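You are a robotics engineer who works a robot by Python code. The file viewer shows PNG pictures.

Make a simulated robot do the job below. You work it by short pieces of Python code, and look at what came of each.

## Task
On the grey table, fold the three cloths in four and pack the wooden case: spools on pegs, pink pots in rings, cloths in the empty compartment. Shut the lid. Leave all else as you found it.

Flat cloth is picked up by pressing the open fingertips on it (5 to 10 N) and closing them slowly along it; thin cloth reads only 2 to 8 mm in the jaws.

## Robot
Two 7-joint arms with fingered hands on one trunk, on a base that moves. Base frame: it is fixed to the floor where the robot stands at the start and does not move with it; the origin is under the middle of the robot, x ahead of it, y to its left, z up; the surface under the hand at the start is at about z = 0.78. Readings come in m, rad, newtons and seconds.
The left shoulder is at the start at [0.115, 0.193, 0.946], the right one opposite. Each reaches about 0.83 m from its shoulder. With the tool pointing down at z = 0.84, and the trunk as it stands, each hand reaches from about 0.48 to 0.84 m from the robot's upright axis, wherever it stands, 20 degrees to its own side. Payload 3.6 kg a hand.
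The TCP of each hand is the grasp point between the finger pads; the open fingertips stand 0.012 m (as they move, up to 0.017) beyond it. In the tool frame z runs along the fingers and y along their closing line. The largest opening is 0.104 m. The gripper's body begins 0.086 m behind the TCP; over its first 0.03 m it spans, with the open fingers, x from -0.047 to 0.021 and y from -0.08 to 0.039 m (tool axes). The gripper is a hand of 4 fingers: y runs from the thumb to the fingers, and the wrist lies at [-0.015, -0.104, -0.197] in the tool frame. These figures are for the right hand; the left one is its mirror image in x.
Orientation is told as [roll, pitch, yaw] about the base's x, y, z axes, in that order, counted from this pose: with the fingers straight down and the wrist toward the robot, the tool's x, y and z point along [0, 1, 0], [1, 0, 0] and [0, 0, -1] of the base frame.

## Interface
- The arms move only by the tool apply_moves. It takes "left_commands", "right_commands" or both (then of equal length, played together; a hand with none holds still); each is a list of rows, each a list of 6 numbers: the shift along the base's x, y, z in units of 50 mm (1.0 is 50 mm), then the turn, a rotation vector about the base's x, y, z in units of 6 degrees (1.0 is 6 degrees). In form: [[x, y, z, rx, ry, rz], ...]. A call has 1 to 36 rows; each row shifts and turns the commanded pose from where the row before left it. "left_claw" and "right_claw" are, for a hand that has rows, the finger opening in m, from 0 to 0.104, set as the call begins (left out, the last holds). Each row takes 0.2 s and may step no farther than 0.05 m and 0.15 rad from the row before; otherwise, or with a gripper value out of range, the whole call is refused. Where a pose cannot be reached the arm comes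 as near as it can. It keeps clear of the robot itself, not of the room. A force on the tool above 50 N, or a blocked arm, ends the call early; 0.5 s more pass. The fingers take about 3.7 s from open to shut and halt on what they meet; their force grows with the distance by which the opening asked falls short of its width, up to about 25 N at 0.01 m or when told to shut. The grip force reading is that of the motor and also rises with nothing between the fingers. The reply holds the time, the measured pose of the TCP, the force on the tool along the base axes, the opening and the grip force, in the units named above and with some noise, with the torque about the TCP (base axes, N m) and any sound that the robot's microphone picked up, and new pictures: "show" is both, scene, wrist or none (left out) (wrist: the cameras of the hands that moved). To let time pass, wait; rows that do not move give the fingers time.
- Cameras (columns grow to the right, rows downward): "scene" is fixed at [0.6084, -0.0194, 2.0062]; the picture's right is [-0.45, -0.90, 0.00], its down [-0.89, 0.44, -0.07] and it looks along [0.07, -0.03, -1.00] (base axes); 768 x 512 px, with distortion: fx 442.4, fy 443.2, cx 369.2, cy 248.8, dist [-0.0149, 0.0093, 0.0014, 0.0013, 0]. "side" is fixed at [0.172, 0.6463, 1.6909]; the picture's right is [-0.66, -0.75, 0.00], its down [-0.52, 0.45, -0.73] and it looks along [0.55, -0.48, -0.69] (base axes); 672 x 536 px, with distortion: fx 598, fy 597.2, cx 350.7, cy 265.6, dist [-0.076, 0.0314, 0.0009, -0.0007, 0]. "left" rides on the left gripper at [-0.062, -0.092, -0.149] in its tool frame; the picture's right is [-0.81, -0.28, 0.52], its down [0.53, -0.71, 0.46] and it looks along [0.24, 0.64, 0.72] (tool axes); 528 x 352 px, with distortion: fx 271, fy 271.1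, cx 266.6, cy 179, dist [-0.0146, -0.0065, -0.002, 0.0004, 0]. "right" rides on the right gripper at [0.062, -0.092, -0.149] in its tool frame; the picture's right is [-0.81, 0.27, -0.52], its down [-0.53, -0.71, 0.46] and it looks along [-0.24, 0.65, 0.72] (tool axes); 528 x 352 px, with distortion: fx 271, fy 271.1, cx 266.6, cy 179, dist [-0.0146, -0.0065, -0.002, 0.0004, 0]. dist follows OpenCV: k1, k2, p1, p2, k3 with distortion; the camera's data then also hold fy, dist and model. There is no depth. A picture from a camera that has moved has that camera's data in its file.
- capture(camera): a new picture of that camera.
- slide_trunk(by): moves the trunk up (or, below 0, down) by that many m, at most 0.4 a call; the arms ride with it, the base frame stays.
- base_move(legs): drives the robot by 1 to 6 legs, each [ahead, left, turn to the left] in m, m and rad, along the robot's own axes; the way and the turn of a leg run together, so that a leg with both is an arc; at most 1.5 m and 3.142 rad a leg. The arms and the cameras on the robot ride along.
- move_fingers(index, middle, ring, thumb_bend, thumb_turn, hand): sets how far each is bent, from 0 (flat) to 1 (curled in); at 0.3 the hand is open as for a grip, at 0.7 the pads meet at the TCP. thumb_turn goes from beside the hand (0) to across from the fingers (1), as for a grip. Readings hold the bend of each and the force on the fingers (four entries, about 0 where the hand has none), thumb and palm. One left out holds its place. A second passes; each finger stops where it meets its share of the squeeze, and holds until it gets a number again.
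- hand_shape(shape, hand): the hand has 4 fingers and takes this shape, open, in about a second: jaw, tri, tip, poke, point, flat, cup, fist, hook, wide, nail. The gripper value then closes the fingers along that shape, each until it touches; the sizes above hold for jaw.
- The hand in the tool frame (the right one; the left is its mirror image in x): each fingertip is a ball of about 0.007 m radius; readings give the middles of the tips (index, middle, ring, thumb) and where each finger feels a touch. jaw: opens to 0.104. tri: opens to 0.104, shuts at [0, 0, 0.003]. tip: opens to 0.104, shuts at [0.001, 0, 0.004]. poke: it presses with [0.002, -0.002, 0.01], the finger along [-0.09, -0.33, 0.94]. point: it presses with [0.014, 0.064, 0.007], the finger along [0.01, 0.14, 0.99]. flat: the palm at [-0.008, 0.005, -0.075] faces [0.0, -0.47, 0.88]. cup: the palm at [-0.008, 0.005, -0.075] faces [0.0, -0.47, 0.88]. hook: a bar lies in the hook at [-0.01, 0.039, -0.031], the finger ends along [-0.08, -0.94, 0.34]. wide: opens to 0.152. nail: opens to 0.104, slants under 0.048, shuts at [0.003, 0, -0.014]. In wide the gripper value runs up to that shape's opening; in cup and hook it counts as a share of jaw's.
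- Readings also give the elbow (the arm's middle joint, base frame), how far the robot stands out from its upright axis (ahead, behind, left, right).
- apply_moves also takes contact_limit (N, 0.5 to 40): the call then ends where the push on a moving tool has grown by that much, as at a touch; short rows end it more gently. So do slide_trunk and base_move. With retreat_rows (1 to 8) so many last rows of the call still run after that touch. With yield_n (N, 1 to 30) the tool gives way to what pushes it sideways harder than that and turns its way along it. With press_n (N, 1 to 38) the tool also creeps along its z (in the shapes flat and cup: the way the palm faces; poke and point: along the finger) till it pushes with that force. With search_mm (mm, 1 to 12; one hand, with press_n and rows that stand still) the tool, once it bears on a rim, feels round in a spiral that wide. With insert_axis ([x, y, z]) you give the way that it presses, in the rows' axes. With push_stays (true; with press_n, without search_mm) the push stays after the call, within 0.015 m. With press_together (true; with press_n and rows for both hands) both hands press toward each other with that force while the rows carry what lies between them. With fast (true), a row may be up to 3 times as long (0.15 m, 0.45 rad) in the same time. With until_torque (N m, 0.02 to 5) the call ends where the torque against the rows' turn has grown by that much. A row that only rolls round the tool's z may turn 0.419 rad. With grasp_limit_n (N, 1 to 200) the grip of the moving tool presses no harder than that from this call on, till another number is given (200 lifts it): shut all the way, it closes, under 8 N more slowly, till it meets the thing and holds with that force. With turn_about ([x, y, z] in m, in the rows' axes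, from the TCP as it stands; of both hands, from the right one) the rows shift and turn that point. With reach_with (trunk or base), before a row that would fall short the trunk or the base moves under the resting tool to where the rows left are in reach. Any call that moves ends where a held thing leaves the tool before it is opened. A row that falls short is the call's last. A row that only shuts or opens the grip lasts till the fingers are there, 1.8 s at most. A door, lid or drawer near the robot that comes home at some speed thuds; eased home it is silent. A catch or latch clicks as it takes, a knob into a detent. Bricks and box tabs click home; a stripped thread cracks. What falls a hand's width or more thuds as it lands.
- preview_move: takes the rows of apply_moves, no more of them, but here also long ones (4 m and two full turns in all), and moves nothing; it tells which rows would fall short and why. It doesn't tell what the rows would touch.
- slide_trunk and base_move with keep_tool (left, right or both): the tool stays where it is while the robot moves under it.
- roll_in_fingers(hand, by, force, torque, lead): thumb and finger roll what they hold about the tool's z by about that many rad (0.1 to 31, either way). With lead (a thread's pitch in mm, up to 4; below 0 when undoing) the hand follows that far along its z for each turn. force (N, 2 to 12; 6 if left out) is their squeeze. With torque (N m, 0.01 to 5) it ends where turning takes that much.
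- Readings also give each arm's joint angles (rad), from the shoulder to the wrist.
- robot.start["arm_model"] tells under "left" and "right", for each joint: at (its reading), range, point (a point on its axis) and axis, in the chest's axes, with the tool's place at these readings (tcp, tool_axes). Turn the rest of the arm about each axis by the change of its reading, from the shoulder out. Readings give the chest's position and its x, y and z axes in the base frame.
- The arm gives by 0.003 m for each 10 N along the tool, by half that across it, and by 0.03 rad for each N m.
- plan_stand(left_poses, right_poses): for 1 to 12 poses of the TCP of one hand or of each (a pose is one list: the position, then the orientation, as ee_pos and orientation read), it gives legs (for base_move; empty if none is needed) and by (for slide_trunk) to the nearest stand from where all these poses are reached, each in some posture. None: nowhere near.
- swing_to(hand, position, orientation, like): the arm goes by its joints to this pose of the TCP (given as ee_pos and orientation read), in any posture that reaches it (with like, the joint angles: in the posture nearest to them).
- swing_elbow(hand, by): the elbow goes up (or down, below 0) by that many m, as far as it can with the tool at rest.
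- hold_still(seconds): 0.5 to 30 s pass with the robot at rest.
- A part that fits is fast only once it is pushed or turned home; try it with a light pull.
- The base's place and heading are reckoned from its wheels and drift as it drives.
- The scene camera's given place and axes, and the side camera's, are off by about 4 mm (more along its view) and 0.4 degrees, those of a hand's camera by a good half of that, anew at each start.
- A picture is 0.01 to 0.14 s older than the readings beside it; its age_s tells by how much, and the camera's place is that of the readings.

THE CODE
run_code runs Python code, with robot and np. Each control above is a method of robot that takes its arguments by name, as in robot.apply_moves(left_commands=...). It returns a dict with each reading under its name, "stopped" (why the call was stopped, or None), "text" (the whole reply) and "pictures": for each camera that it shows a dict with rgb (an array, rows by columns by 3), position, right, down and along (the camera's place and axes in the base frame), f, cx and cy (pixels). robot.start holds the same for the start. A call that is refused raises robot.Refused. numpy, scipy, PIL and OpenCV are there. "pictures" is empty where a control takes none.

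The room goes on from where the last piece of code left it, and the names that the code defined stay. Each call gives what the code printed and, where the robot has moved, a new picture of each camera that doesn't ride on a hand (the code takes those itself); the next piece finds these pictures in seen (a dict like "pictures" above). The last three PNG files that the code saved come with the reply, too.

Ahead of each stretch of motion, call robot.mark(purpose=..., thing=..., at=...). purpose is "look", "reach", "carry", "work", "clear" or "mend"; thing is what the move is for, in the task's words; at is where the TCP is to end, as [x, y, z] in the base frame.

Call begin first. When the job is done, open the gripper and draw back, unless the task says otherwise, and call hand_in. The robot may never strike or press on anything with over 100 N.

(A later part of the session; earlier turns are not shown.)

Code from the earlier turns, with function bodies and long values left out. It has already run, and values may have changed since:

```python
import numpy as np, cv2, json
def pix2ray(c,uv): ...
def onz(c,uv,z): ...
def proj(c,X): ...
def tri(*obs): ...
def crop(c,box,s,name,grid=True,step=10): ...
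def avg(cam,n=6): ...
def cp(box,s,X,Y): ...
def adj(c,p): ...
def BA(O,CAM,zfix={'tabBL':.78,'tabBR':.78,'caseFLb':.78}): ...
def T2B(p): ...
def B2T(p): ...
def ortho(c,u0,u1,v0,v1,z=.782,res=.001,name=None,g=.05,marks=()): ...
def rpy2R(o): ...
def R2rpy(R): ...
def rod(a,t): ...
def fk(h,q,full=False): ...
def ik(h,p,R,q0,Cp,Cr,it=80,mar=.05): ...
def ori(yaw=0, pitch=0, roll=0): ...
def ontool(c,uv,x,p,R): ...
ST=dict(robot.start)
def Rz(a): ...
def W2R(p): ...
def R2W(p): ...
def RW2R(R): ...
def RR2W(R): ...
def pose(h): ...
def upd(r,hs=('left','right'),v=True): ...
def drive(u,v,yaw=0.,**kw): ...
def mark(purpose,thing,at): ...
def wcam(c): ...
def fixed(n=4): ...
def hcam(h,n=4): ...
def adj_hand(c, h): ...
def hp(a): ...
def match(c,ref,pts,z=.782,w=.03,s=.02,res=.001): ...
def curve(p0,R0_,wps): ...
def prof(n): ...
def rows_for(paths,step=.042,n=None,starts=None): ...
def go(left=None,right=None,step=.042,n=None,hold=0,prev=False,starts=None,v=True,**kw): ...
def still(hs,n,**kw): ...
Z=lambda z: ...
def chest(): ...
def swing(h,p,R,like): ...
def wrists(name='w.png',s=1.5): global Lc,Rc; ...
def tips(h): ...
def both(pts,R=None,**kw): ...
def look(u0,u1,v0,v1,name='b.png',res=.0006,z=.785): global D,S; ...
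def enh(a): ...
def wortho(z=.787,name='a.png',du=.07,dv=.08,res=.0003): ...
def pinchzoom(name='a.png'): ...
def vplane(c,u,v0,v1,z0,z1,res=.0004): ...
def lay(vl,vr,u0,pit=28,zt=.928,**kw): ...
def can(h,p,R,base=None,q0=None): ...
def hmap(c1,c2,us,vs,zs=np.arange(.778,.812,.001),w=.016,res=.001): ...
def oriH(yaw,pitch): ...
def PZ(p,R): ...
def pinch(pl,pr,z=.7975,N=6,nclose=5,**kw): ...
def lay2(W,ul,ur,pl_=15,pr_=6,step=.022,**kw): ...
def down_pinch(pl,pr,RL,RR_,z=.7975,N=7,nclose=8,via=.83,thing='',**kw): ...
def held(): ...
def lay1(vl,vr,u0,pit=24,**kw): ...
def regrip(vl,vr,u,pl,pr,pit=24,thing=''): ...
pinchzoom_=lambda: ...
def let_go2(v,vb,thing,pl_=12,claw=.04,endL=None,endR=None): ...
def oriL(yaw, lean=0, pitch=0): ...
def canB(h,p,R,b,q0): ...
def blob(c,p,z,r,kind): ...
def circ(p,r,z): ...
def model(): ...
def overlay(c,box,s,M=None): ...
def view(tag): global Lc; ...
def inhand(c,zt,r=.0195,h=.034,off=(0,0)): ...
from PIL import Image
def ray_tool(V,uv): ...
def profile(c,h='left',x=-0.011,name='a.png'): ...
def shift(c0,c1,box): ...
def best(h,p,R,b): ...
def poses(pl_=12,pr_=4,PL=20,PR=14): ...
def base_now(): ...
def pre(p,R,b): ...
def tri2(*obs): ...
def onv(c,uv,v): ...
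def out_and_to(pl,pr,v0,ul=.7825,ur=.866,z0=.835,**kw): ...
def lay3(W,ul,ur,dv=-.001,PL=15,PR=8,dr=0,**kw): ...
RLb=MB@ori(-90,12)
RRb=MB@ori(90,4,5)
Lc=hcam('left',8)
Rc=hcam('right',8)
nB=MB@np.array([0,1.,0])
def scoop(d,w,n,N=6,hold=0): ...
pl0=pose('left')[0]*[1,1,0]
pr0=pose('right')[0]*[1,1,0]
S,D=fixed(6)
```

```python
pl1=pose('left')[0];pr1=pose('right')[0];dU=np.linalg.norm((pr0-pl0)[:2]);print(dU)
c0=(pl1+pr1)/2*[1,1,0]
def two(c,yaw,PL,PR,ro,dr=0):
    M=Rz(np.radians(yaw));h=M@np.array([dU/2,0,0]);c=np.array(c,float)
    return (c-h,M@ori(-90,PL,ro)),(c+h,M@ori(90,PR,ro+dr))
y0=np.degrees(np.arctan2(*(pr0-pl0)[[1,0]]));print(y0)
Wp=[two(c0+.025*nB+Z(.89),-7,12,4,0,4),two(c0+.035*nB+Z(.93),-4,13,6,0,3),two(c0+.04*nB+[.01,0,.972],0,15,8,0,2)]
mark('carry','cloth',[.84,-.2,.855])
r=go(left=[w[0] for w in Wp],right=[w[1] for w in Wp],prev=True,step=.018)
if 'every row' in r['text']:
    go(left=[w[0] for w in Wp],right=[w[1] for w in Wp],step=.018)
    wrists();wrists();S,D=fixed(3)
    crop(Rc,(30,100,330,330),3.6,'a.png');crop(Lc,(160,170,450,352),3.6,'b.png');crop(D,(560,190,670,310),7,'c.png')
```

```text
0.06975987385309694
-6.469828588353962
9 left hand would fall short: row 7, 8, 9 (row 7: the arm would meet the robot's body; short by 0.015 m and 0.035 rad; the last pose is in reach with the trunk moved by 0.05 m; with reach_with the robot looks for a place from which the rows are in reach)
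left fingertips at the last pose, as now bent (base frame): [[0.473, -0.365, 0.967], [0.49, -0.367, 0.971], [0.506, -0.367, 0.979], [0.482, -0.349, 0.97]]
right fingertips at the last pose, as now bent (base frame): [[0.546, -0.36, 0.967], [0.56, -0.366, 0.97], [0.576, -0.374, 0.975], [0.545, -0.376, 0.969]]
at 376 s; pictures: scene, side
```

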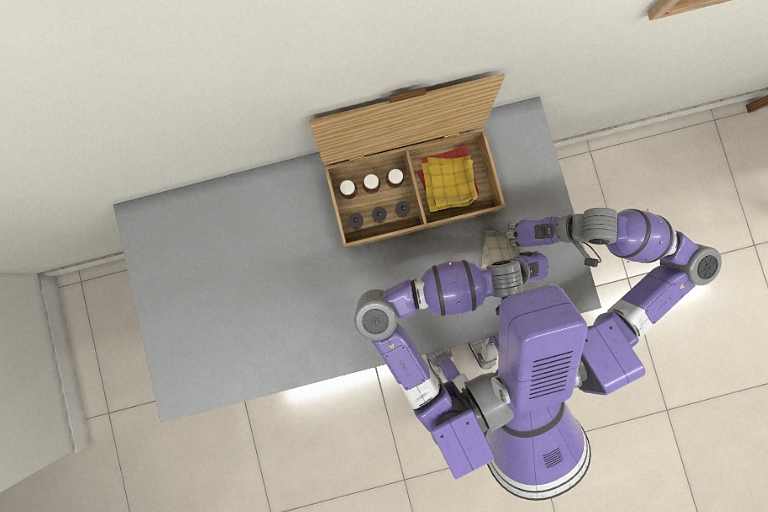

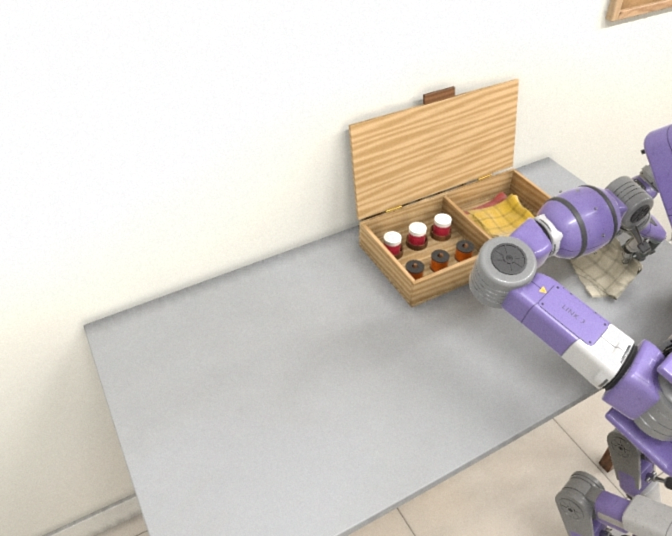

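```python
def two(c,yaw,PL,PR,ro,dr=0,dy=-3):
    M=Rz(np.radians(yaw));h=M@np.array([dU/2,0,0]);c=np.array(c,float);M=Rz(np.radians(yaw+dy))
    return (c-h,M@ori(-90,PL,ro)),(c+h,M@ori(90,PR,ro+dr))
for fu,PL,PR in[(0.03,12,4),(0.04,11,4),(0.045,10,4)]:
    Wp=[two(c0+.025*nB+Z(.89),-5,12,4,0,4),two(c0+.035*nB+[.008,0,.93],-3,PL,PR,0,3),two(c0+.04*nB+[fu,0,.975],0,PL,PR,0,2)]
    r=go(left=[w[0] for w in Wp],right=[w[1] for w in Wp],prev=True,step=.018)
    if 'every row' in r['text']:
        mark('carry','cloth',[.84,-.2,.855])
        go(left=[w[0] for w in Wp],right=[w[1] for w in Wp],step=.018)
        wrists();wrists();S,D=fixed(3)
        crop(Rc,(30,100,330,330),3.6,'a.png');crop(Lc,(160,170,450,352),3.6,'b.png');crop(D,(560,190,670,310),7,'c.png')
        break
```

```text
10 every row is in reach
left fingertips at the last pose, as now bent (base frame): [[0.492, -0.369, 0.97], [0.509, -0.371, 0.974], [0.525, -0.372, 0.98], [0.502, -0.353, 0.974]]
right fingertips at the last pose, as now bent (base frame): [[0.566, -0.364, 0.971], [0.579, -0.371, 0.973], [0.596, -0.379, 0.976], [0.564, -0.38, 0.972]]
t 378.2 stopped None
  left [ 0.574  -0.2474  0.9751] [ 11.9   0.1 -93.2] F [-0.3  0.1 -0.8] w 0.0041 g 11.2 ff [0.0, 0.1, 0.1, 0.1, 0.0, 0.1] q [ 2.66  0.25 -1.23  1.79  1.98 -1.22 -0.23]
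  right [ 0.644  -0.2468  0.975 ] [-3.6 -2.2 87. ] F [-1.3  0.3 -0.5] w 0.0025 g 24.7 ff [0.0, 0.0, 0.0, 0.0, 0.0, 0.0] q [ 2.39  0.98 -0.92  1.91  2.03 -1.55 -0.22]
  extra {"left joints allow a turn about the tool's z of": [1.571, 0.0], "right joints allow a turn about the tool's z of": [1.396, -1.571]}
at 379 s; pictures: scene, side, a.png, b.png, c.png
```

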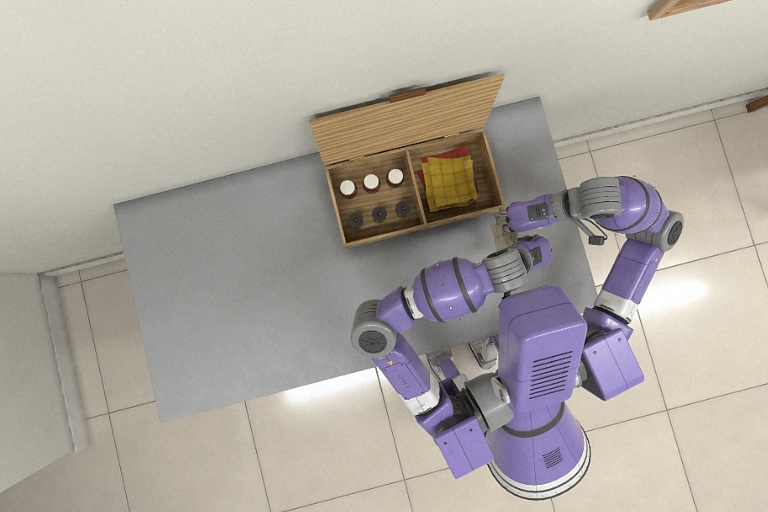

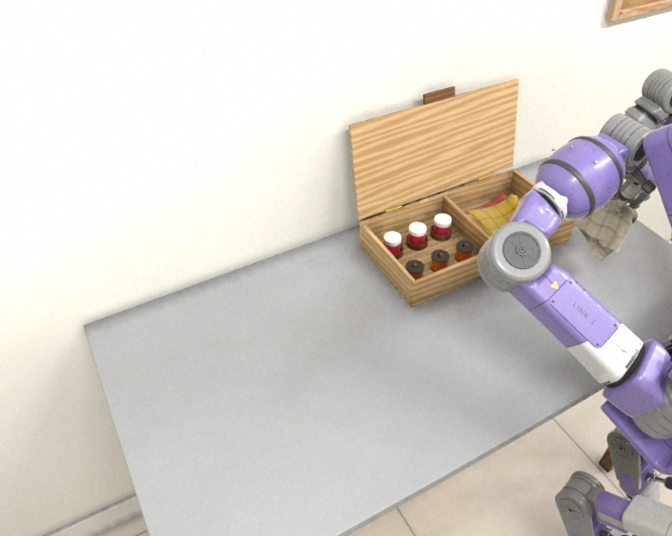

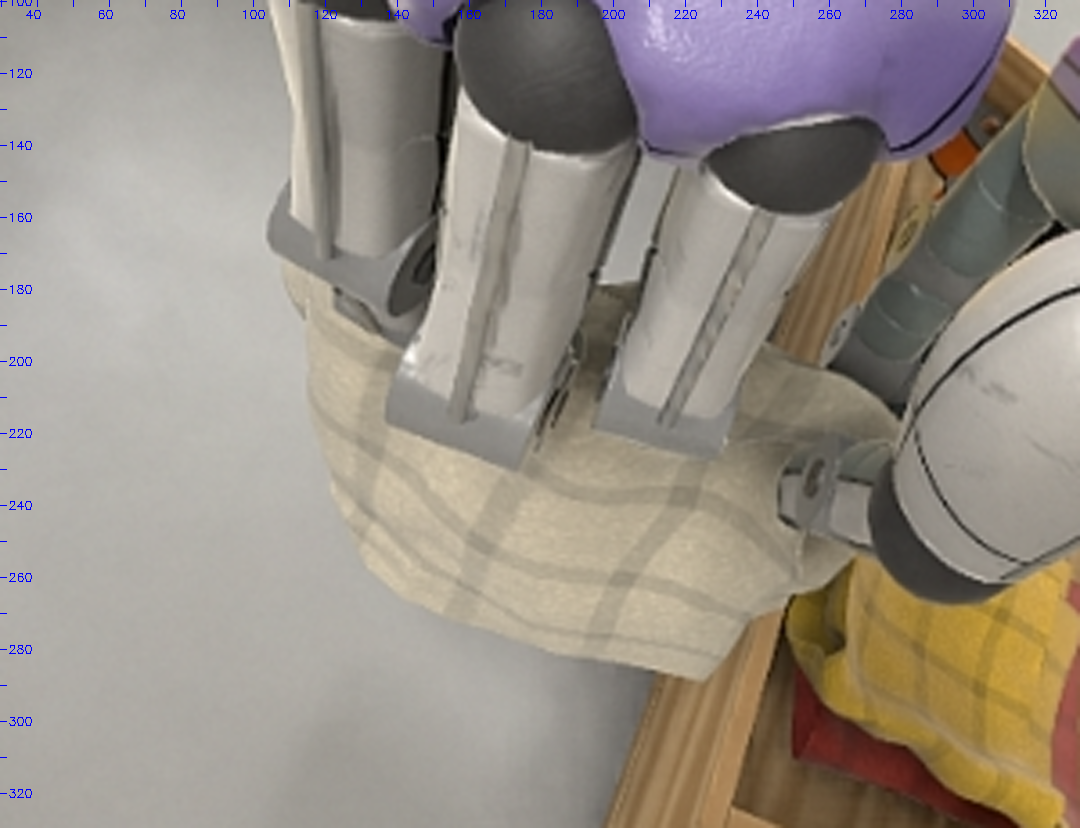

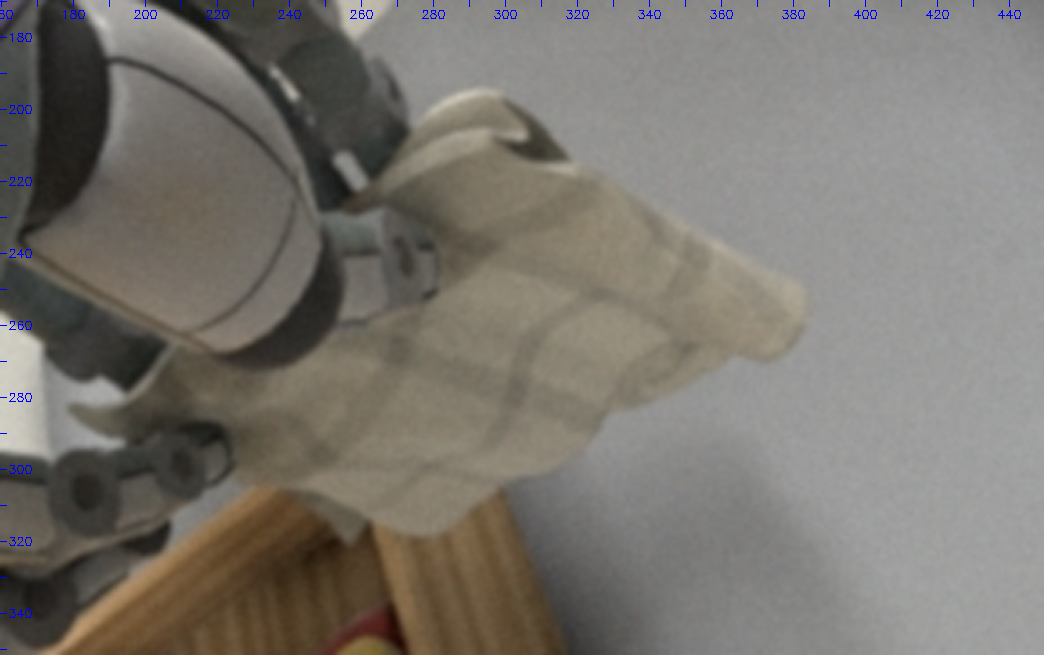

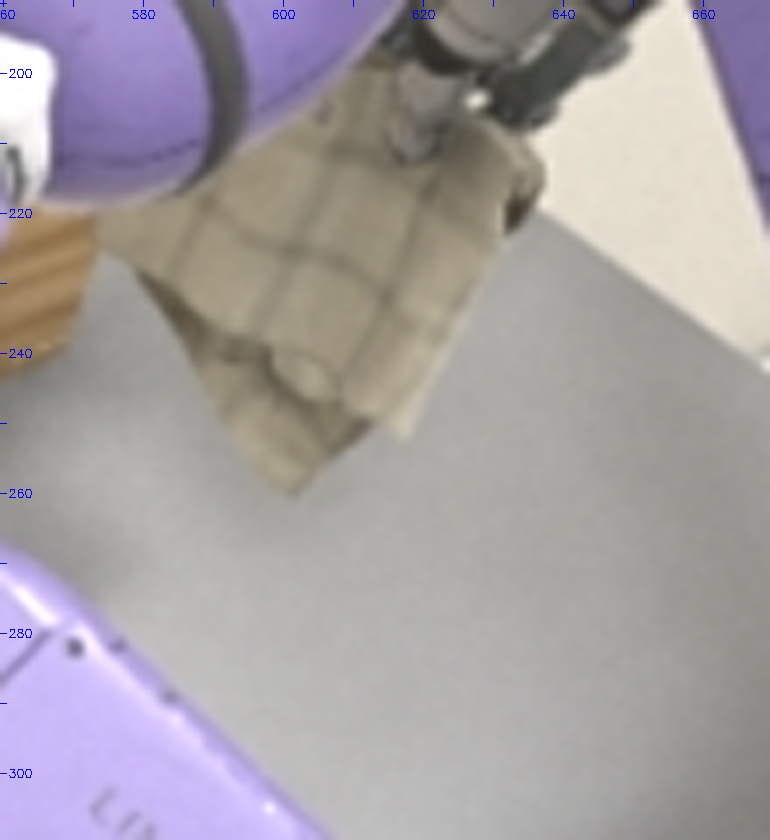

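```python
print('top near',tri2((Lc,(383,253)),(D,(617,251))))
print('bottom near',tri2((Rc,(131,257)),(D,(601,260))))
for z in(.85,.865,.88,.895):print(z,B2T(onz(Rc,np.array([[225,288],[178,281]],float),z)).round(3).tolist(),B2T(onz(Lc,np.array([[258,320],[280,318]],float),z)).round(3).tolist())
us=np.arange(.88,.735,-.02);vs=np.arange(-.11,-.25,-.015)
H,sc=hmap(S,D,us,vs,zs=np.arange(.788,.85,.001),w=.016)
print(np.round(vs,3));print(np.c_[(us*1000).round().astype(int),H+780])
Image.fromarray(np.hstack([ortho(c,0.68,0.93,-0.30,-0.05,res=.0005,z=.815,g=.02) for c in (Rc,S,D)])).save('a.png')
```

```text
top near (array([ 0.5355, -0.2174,  0.9025]), [0.0006, 0.0006])
bottom near (array([ 0.5856, -0.2525,  0.8239]), [0.0039, 0.0039])
0.85 [[0.684, -0.249, 0.85], [0.636, -0.261, 0.85]] [[0.715, -0.251, 0.85], [0.684, -0.239, 0.85]]
0.865 [[0.678, -0.254, 0.865], [0.632, -0.266, 0.865]] [[0.702, -0.245, 0.865], [0.673, -0.233, 0.865]]
0.88 [[0.671, -0.259, 0.88], [0.628, -0.27, 0.88]] [[0.689, -0.239, 0.88], [0.661, -0.228, 0.88]]
0.895 [[0.665, -0.264, 0.895], [0.624, -0.275, 0.895]] [[0.676, -0.233, 0.895], [0.65, -0.223, 0.895]]
[-0.11  -0.125 -0.14  -0.155 -0.17  -0.185 -0.2   -0.215 -0.23  -0.245]
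[[880 832 831 831 792 792 793 804 804 805 809]
 [860 796 796 797 796 796 797 802 804 828 829]
 [840 797 798 802 802 800 800 801 832 830 830]
 [820 799 799 801 801 800 799 800 811 829 830]
 [800 802 801 799 799 849 806 806 806 805 816]
 [780 807 804 849 847 793 792 807 808 807 788]
 [760 835 821 824 824 823 825 810 812 788 788]
 [740 832 836 838 826 824 822 818 815 812 849]]
at 379 s; pictures: a.png
```

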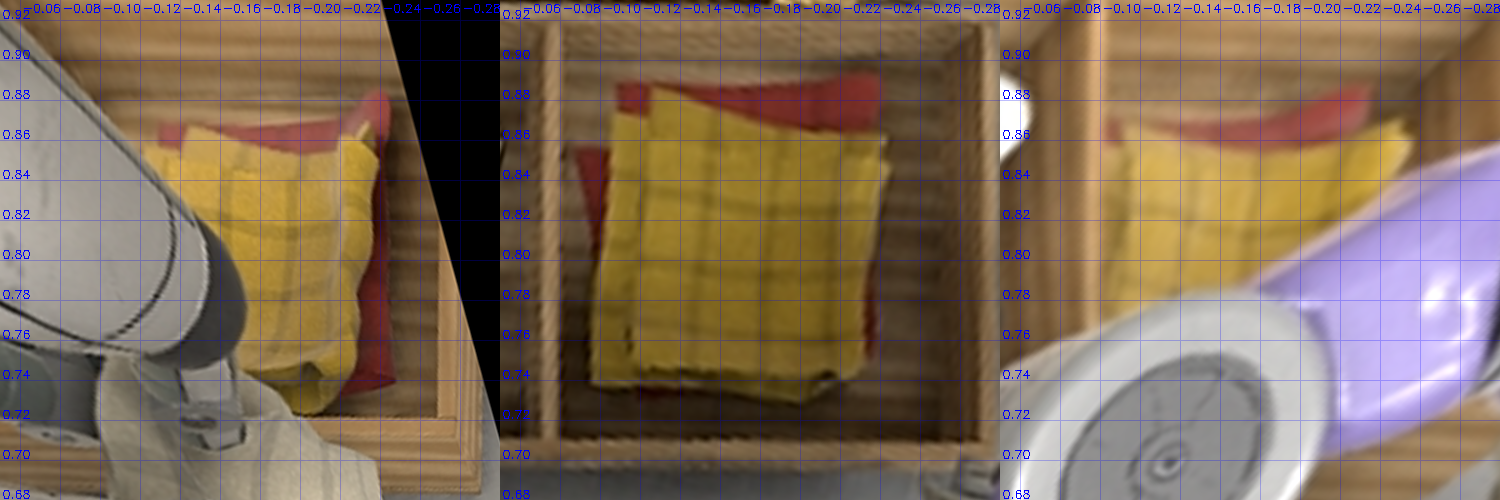

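```python
uc=.807
def lay4(W,uc,**kw):
    Wp=[two([uc+(w[3] if len(w)>3 else 0),w[0],w[1]],0,(w[4] if len(w)>4 else 15),(w[5] if len(w)>5 else 8),w[2],1) for w in W]
    return go(left=[w[0] for w in Wp],right=[w[1] for w in Wp],**kw)
Win=[(-0.215,1.005,0,-0.13,12,5),(-0.125,1.012,2,-0.025),(-0.103,1.0,3)]
Wlay=[(-.097,.972,4),(-.088,.945,6),(-.098,.930,9),(-.114,.914,12),(-.14,.888,16),(-.166,.869,20),(-.19,.85,22)]
r=lay4(Win+Wlay,uc,prev=True,step=.025)
if 'every row' in r['text']:
    mark('carry','cloth',[uc+.035,-.19,.85])
    lay4(Win,uc,step=.025)
    wrists();wrists();S,D=fixed(3)
    Image.fromarray(np.hstack([ortho(c,0.66,0.95,-0.32,0.0,res=.0005,z=.865,g=.02) for c in (Lc,Rc)])).save('a.png')
```

```text
20 every row is in reach
left fingertips at the last pose, as now bent (base frame): [[0.699, -0.351, 0.842], [0.714, -0.355, 0.847], [0.73, -0.358, 0.855], [0.708, -0.337, 0.852]]
right fingertips at the last pose, as now bent (base frame): [[0.772, -0.348, 0.849], [0.785, -0.356, 0.851], [0.8, -0.365, 0.853], [0.77, -0.364, 0.845]]
t 382.1 stopped None
  left [ 0.7724 -0.103   1.    ] [ 15.2   2.9 -93. ] F [-0.3  0.  -0.9] w 0.0034 g 11.8 ff [0.0, 0.0, 0.0, 0.0, 0.0, 0.0] q [ 2.61  0.18 -1.21  0.89  1.97 -1.57 -1.04]
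  right [ 0.8419 -0.1032  0.9997] [-8.3 -3.5 87. ] F [-1.4  0.4 -0.5] w 0.0025 g 24.8 ff [0.1, 0.0, 0.0, 0.0, 0.1, 0.0] q [ 2.55  0.24 -1.06  0.72  1.72 -1.54 -0.77]
  extra {"left joints allow a turn about the tool's z of": [0.349, -2.269], "right joints allow a turn about the tool's z of": [1.396, -0.175]}
at 383 s; pictures: scene, side, w.png, a.png
```

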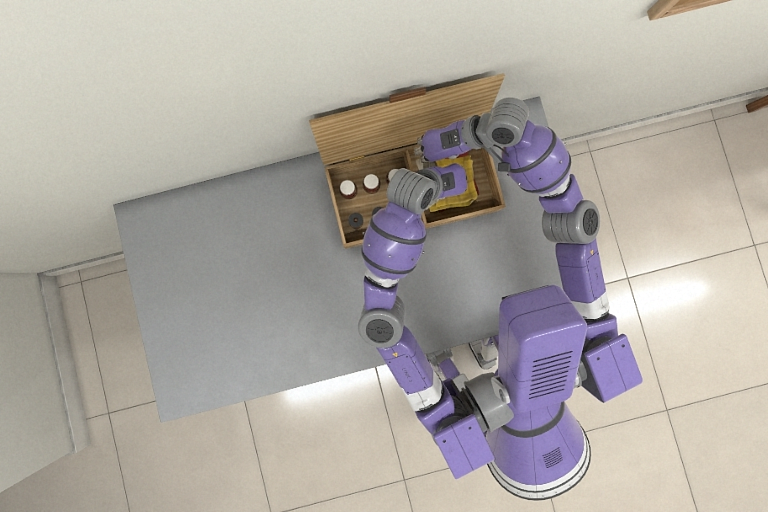

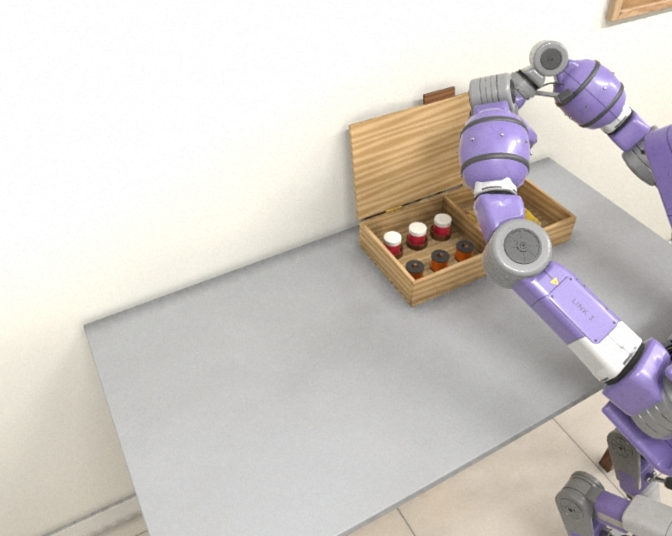

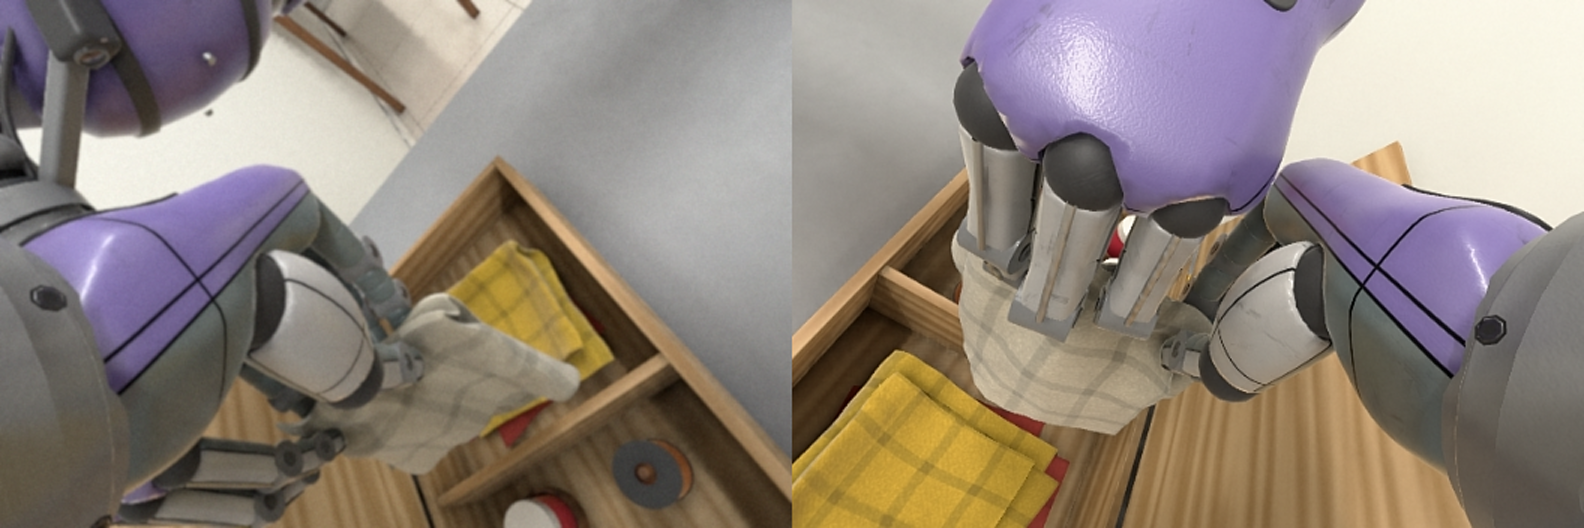

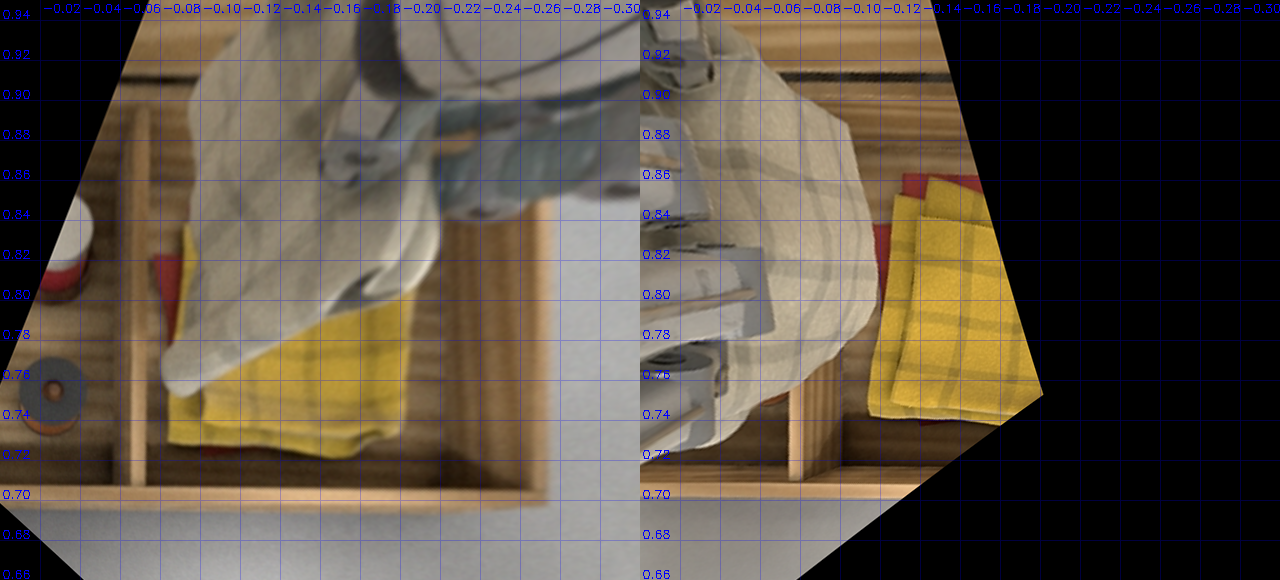

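```python
W1=[(-.096,.972,4),(-.084,.945,6),(-.095,.931,9),(-.113,.915,12),(-.139,.889,16)]
mark('carry','cloth',[uc+.035,-.19,.85])
lay4(W1,uc,step=.012)
wrists();S,D=fixed(3)
Image.fromarray(np.hstack([ortho(c,0.68,0.93,-0.25,-0.03,res=.0005,z=.805,g=.02) for c in (Lc,Rc,S)])).save('a.png')
```

```text
t 385.9 stopped None
  left [ 0.772  -0.1391  0.8889] [ 15.   15.9 -92.9] F [-0.2 -0.1 -0.3] w 0.0034 g 11.2 ff [0.0, 0.0, 0.0, 0.0, 0.0, 0.0] q [ 2.5   0.14 -1.38  1.13  1.8  -1.44 -0.91]
  right [ 0.842  -0.1395  0.8897] [ -8.  -17.3  86.9] F [-1.5  0.6 -0.5] w 0.0025 g 24.1 ff [0.0, 0.0, 0.1, 0.0, 0.1, 0.0] q [ 2.15  0.59 -0.96  1.25  1.8  -1.22 -0.74]
  extra {"left joints allow a turn about the tool's z of": [0.524, -2.443], "right joints allow a turn about the tool's z of": [1.396, -0.698]}
at 386 s; pictures: scene, side, w.png, a.png
```

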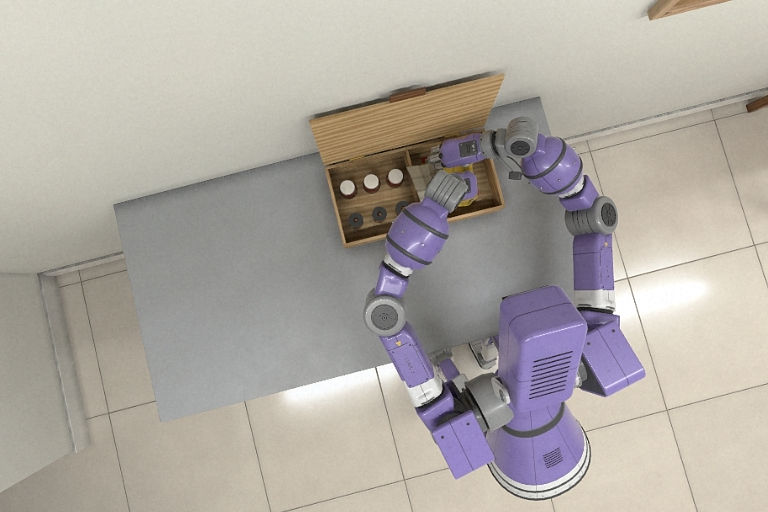

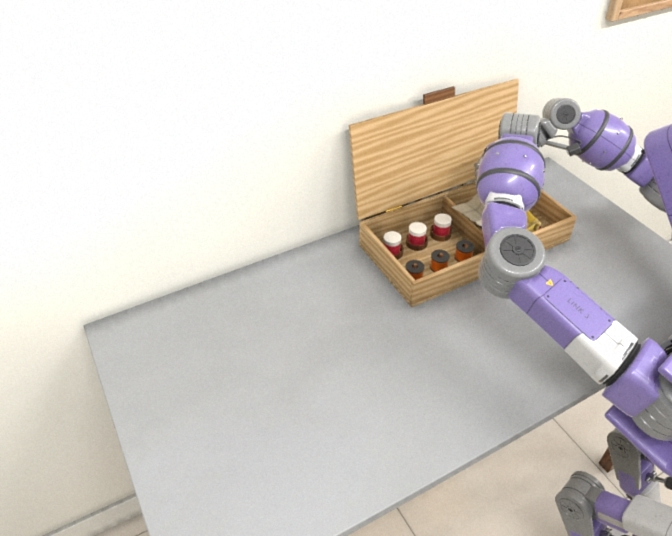

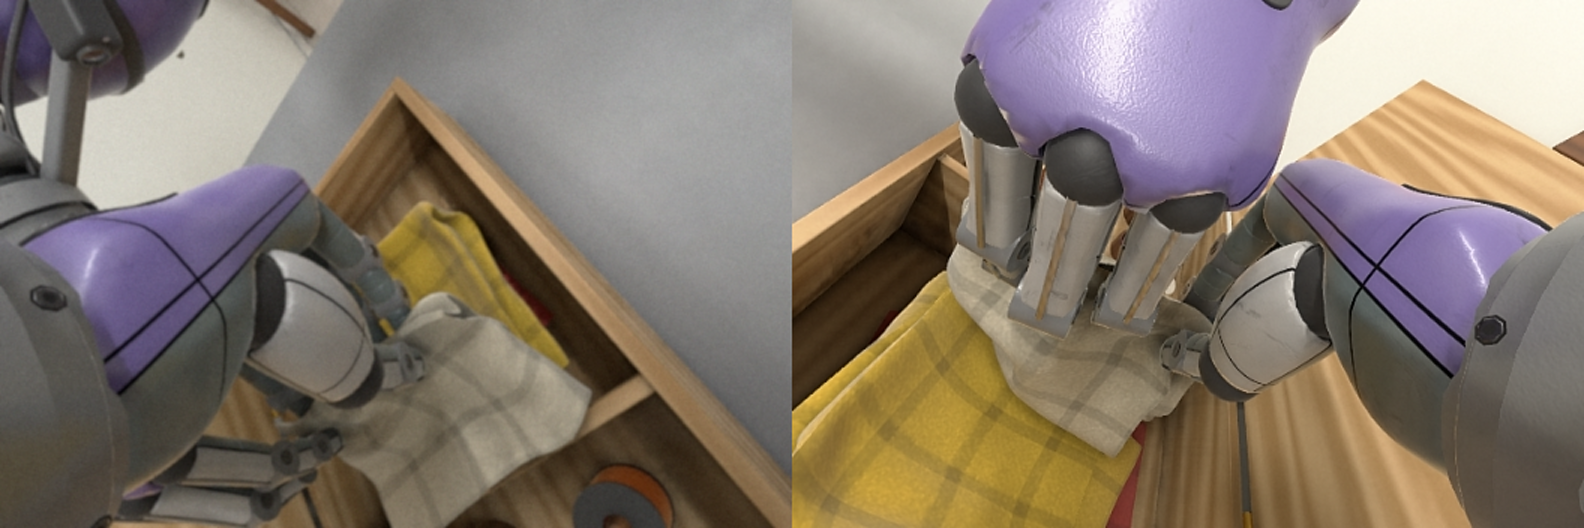

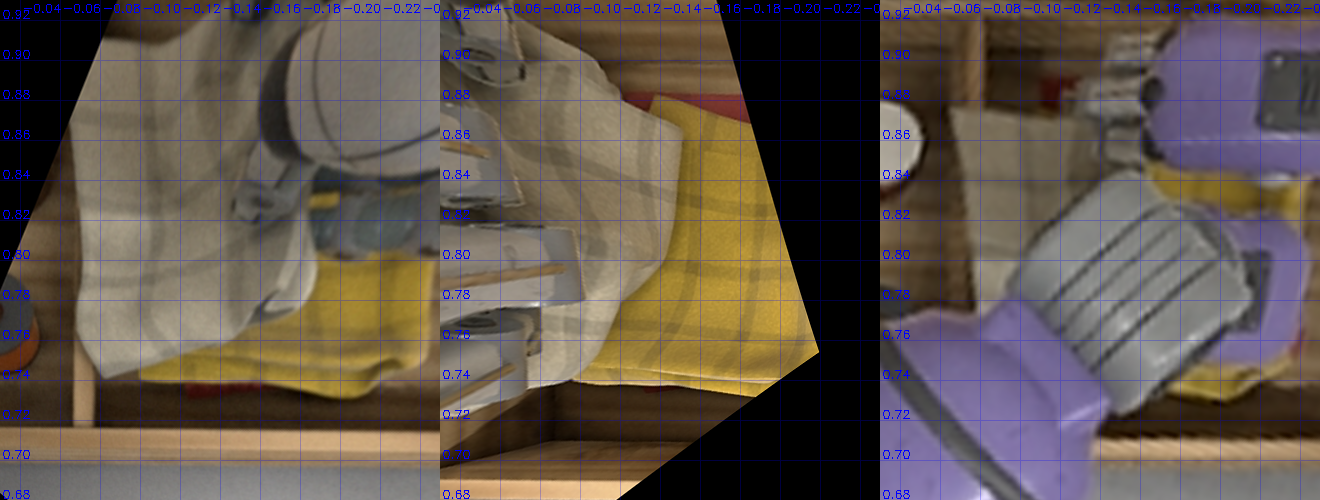

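```python
Lc=hcam('left',6);Rc=hcam('right',6);S,D=fixed(6)
crop(Rc,(80,140,300,330),5,'a.png');crop(Lc,(200,170,430,352),4.5,'b.png');crop(D,(430,175,510,250),11,'c.png')
print(B2T(np.array(Rc['position'])),B2T(np.array(Lc['position'])))
```

```text
[ 0.75407716 -0.26455385  0.99618798] [ 0.6764651  -0.07909313  1.0369456 ]
at 386 s; pictures: a.png, b.png, c.png
```

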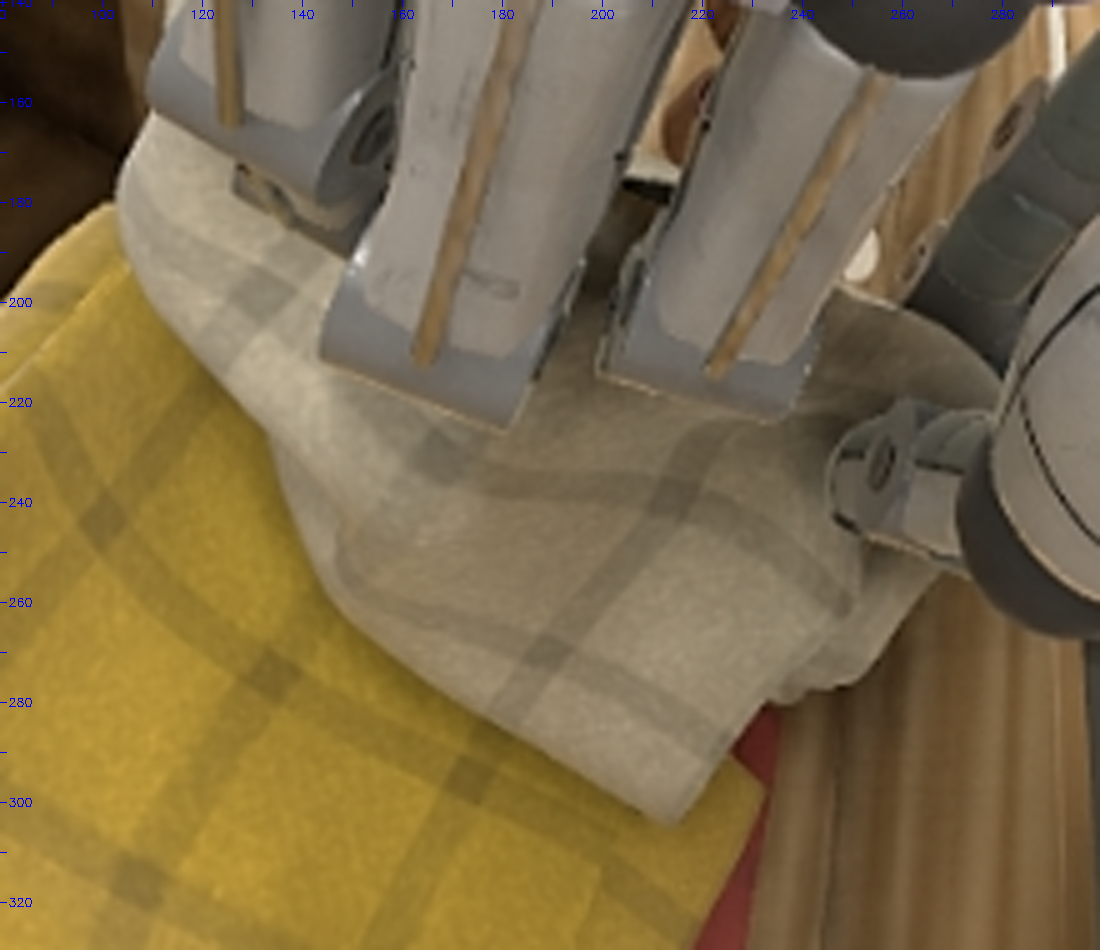

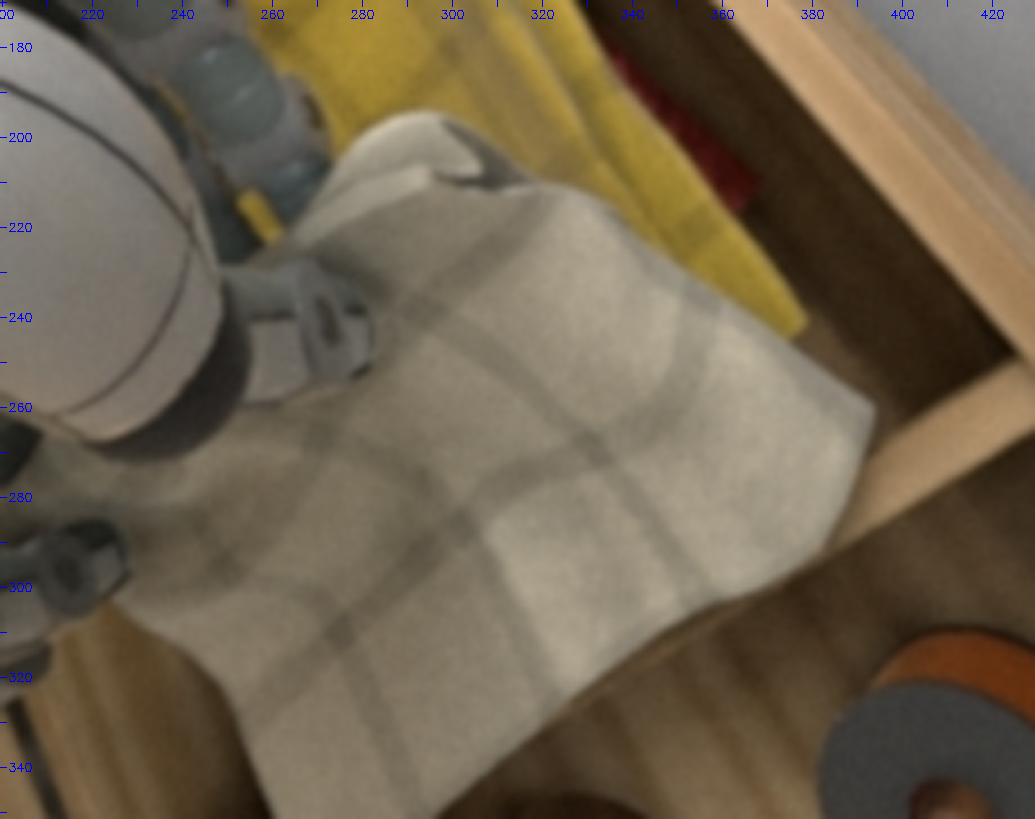

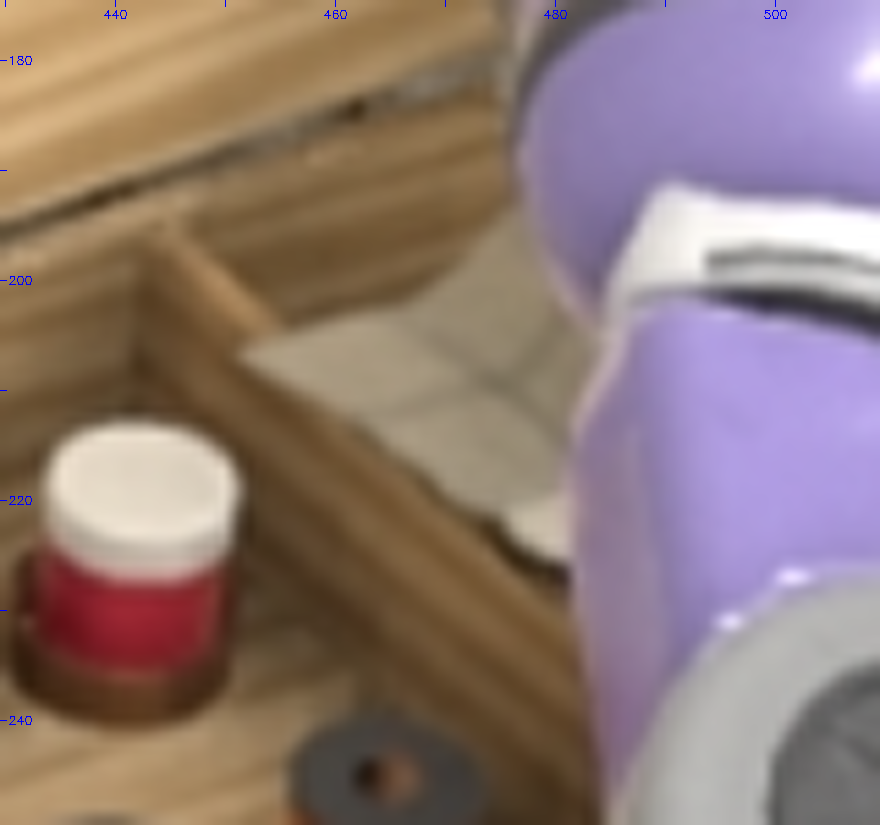

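```python
W2=[(-.166,.869,20),(-.194,.851,24)]
lay4(W2,uc,step=.012)
wrists();S,D=fixed(3)
Image.fromarray(np.hstack([ortho(c,0.68,0.93,-0.28,-0.05,res=.0005,z=.808,g=.02) for c in (Lc,Rc,S)])).save('a.png')
```

```text
t 388.3 stopped None
  left [ 0.7723 -0.1936  0.851 ] [ 15.2  24.2 -92.8] F [-0.4 -0.2 -0.4] w 0.0034 g 11.5 ff [0.0, 0.1, 0.0, 0.1, 0.1, 0.0] q [ 2.51 -0.06 -1.49  1.03  1.72 -1.43 -0.85]
  right [ 0.8408 -0.1934  0.8508] [ -7.7 -24.9  86.9] F [-1.5  0.9 -0.8] w 0.0025 g 25.1 ff [0.1, 0.0, 0.0, 0.0, 0.0, 0.0] q [ 1.96  0.76 -0.88  1.34  1.95 -1.14 -0.92]
  extra {"left joints allow a turn about the tool's z of": [0.349, -2.269], "right joints allow a turn about the tool's z of": [1.396, -1.047]}
at 388 s; pictures: scene, side, w.png, a.png
```

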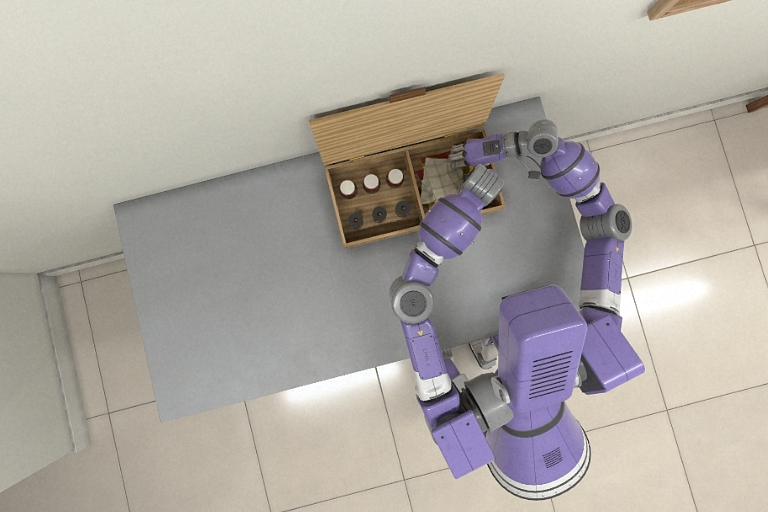

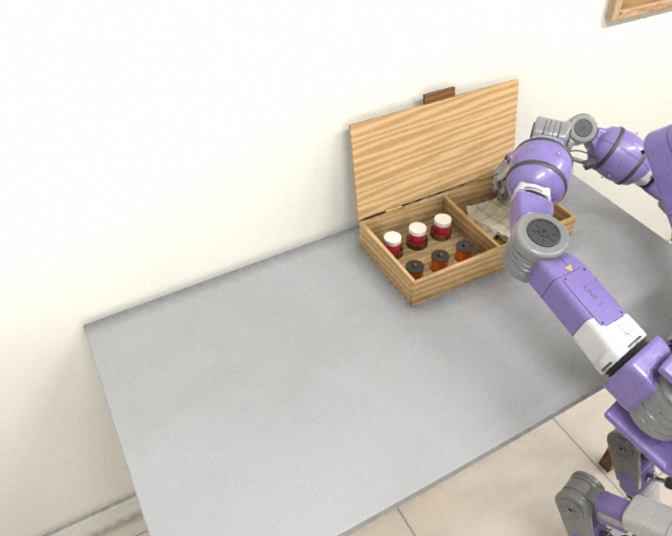

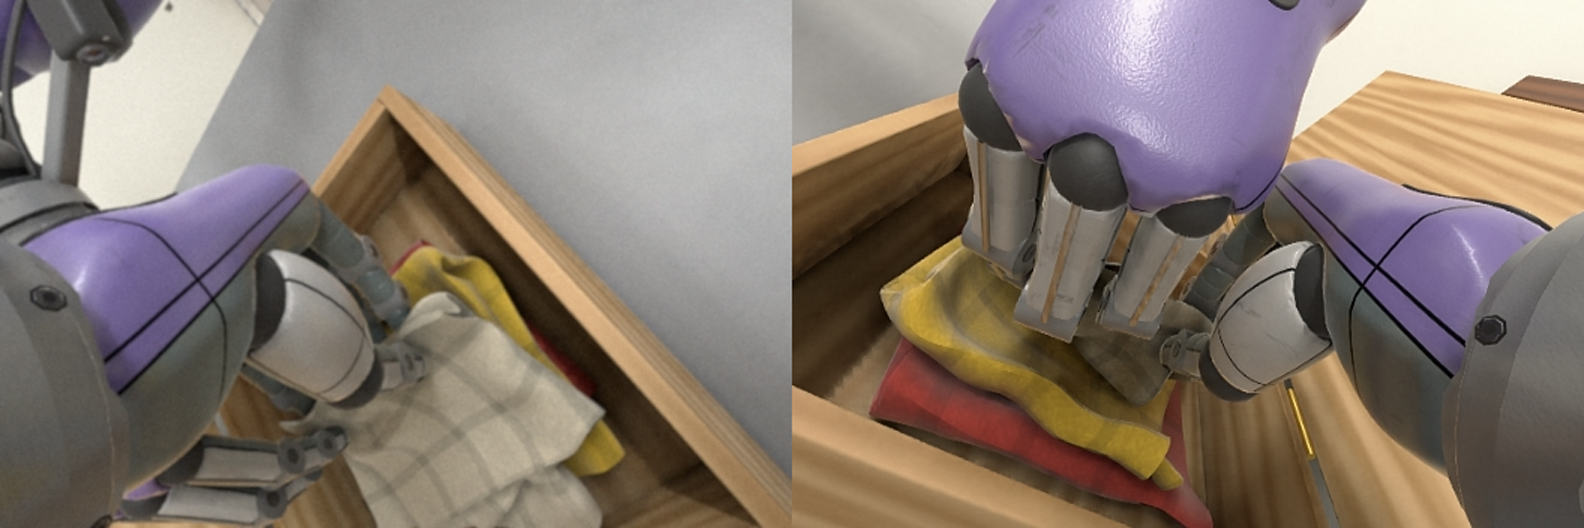

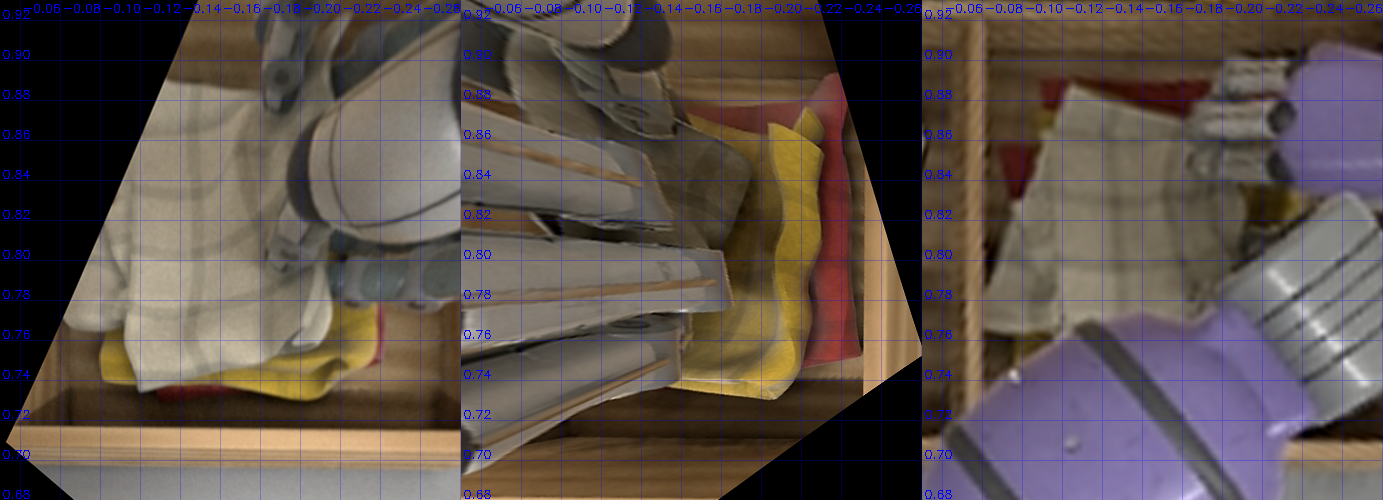

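```python
a,b=two([uc,-.201,.885],0,15,8,24,1)
kw=dict(left=[a,([.72,-.13,.93],ori(-85,15,12)),([.60,.06,.95],ori(-60,10,0)),([.52,.20,.93],ori(-30,5,0))],
        right=[b,([.835,-.235,.93],ori(88,14,18)),([.825,-.25,.985],ori(90,30,8))])
r=go(**kw,prev=True)
rows=rows_for(kw);n=len(rows['left_commands'])
fl,_=curve(*pose('left'),kw['left']);fr,_=curve(*pose('right'),kw['right'])
print(np.c_[fl(prof(n))[0],fr(prof(n))[0]].round(3))
```

```text
15 every row is in reach
left fingertips at the last pose, as now bent (base frame): [[0.541, 0.078, 0.927], [0.552, 0.091, 0.928], [0.56, 0.106, 0.931], [0.532, 0.094, 0.927]]
right fingertips at the last pose, as now bent (base frame): [[0.744, -0.405, 0.98], [0.756, -0.411, 0.988], [0.769, -0.42, 0.998], [0.743, -0.42, 0.981]]
[[ 0.772 -0.194  0.851  0.841 -0.193  0.851]
 [ 0.772 -0.199  0.869  0.841 -0.194  0.858]
 [ 0.768 -0.196  0.898  0.842 -0.197  0.871]
 [ 0.747 -0.168  0.917  0.842 -0.201  0.885]
 [ 0.724 -0.136  0.929  0.841 -0.209  0.898]
 [ 0.701 -0.103  0.935  0.839 -0.219  0.91 ]
 [ 0.679 -0.069  0.941  0.837 -0.229  0.921]
 [ 0.658 -0.034  0.945  0.835 -0.236  0.932]
 [ 0.636  0.     0.948  0.833 -0.239  0.942]
 [ 0.615  0.035  0.95   0.831 -0.242  0.951]
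 [ 0.594  0.069  0.95   0.83  -0.245  0.959]
 [ 0.575  0.102  0.948  0.829 -0.247  0.967]
 [ 0.556  0.135  0.944  0.827 -0.249  0.974]
 [ 0.538  0.167  0.938  0.826 -0.25   0.98 ]
 [ 0.526  0.189  0.933  0.825 -0.25   0.983]
 [ 0.52   0.2    0.93   0.825 -0.25   0.985]]
at 388 s; pictures: scene, side
```

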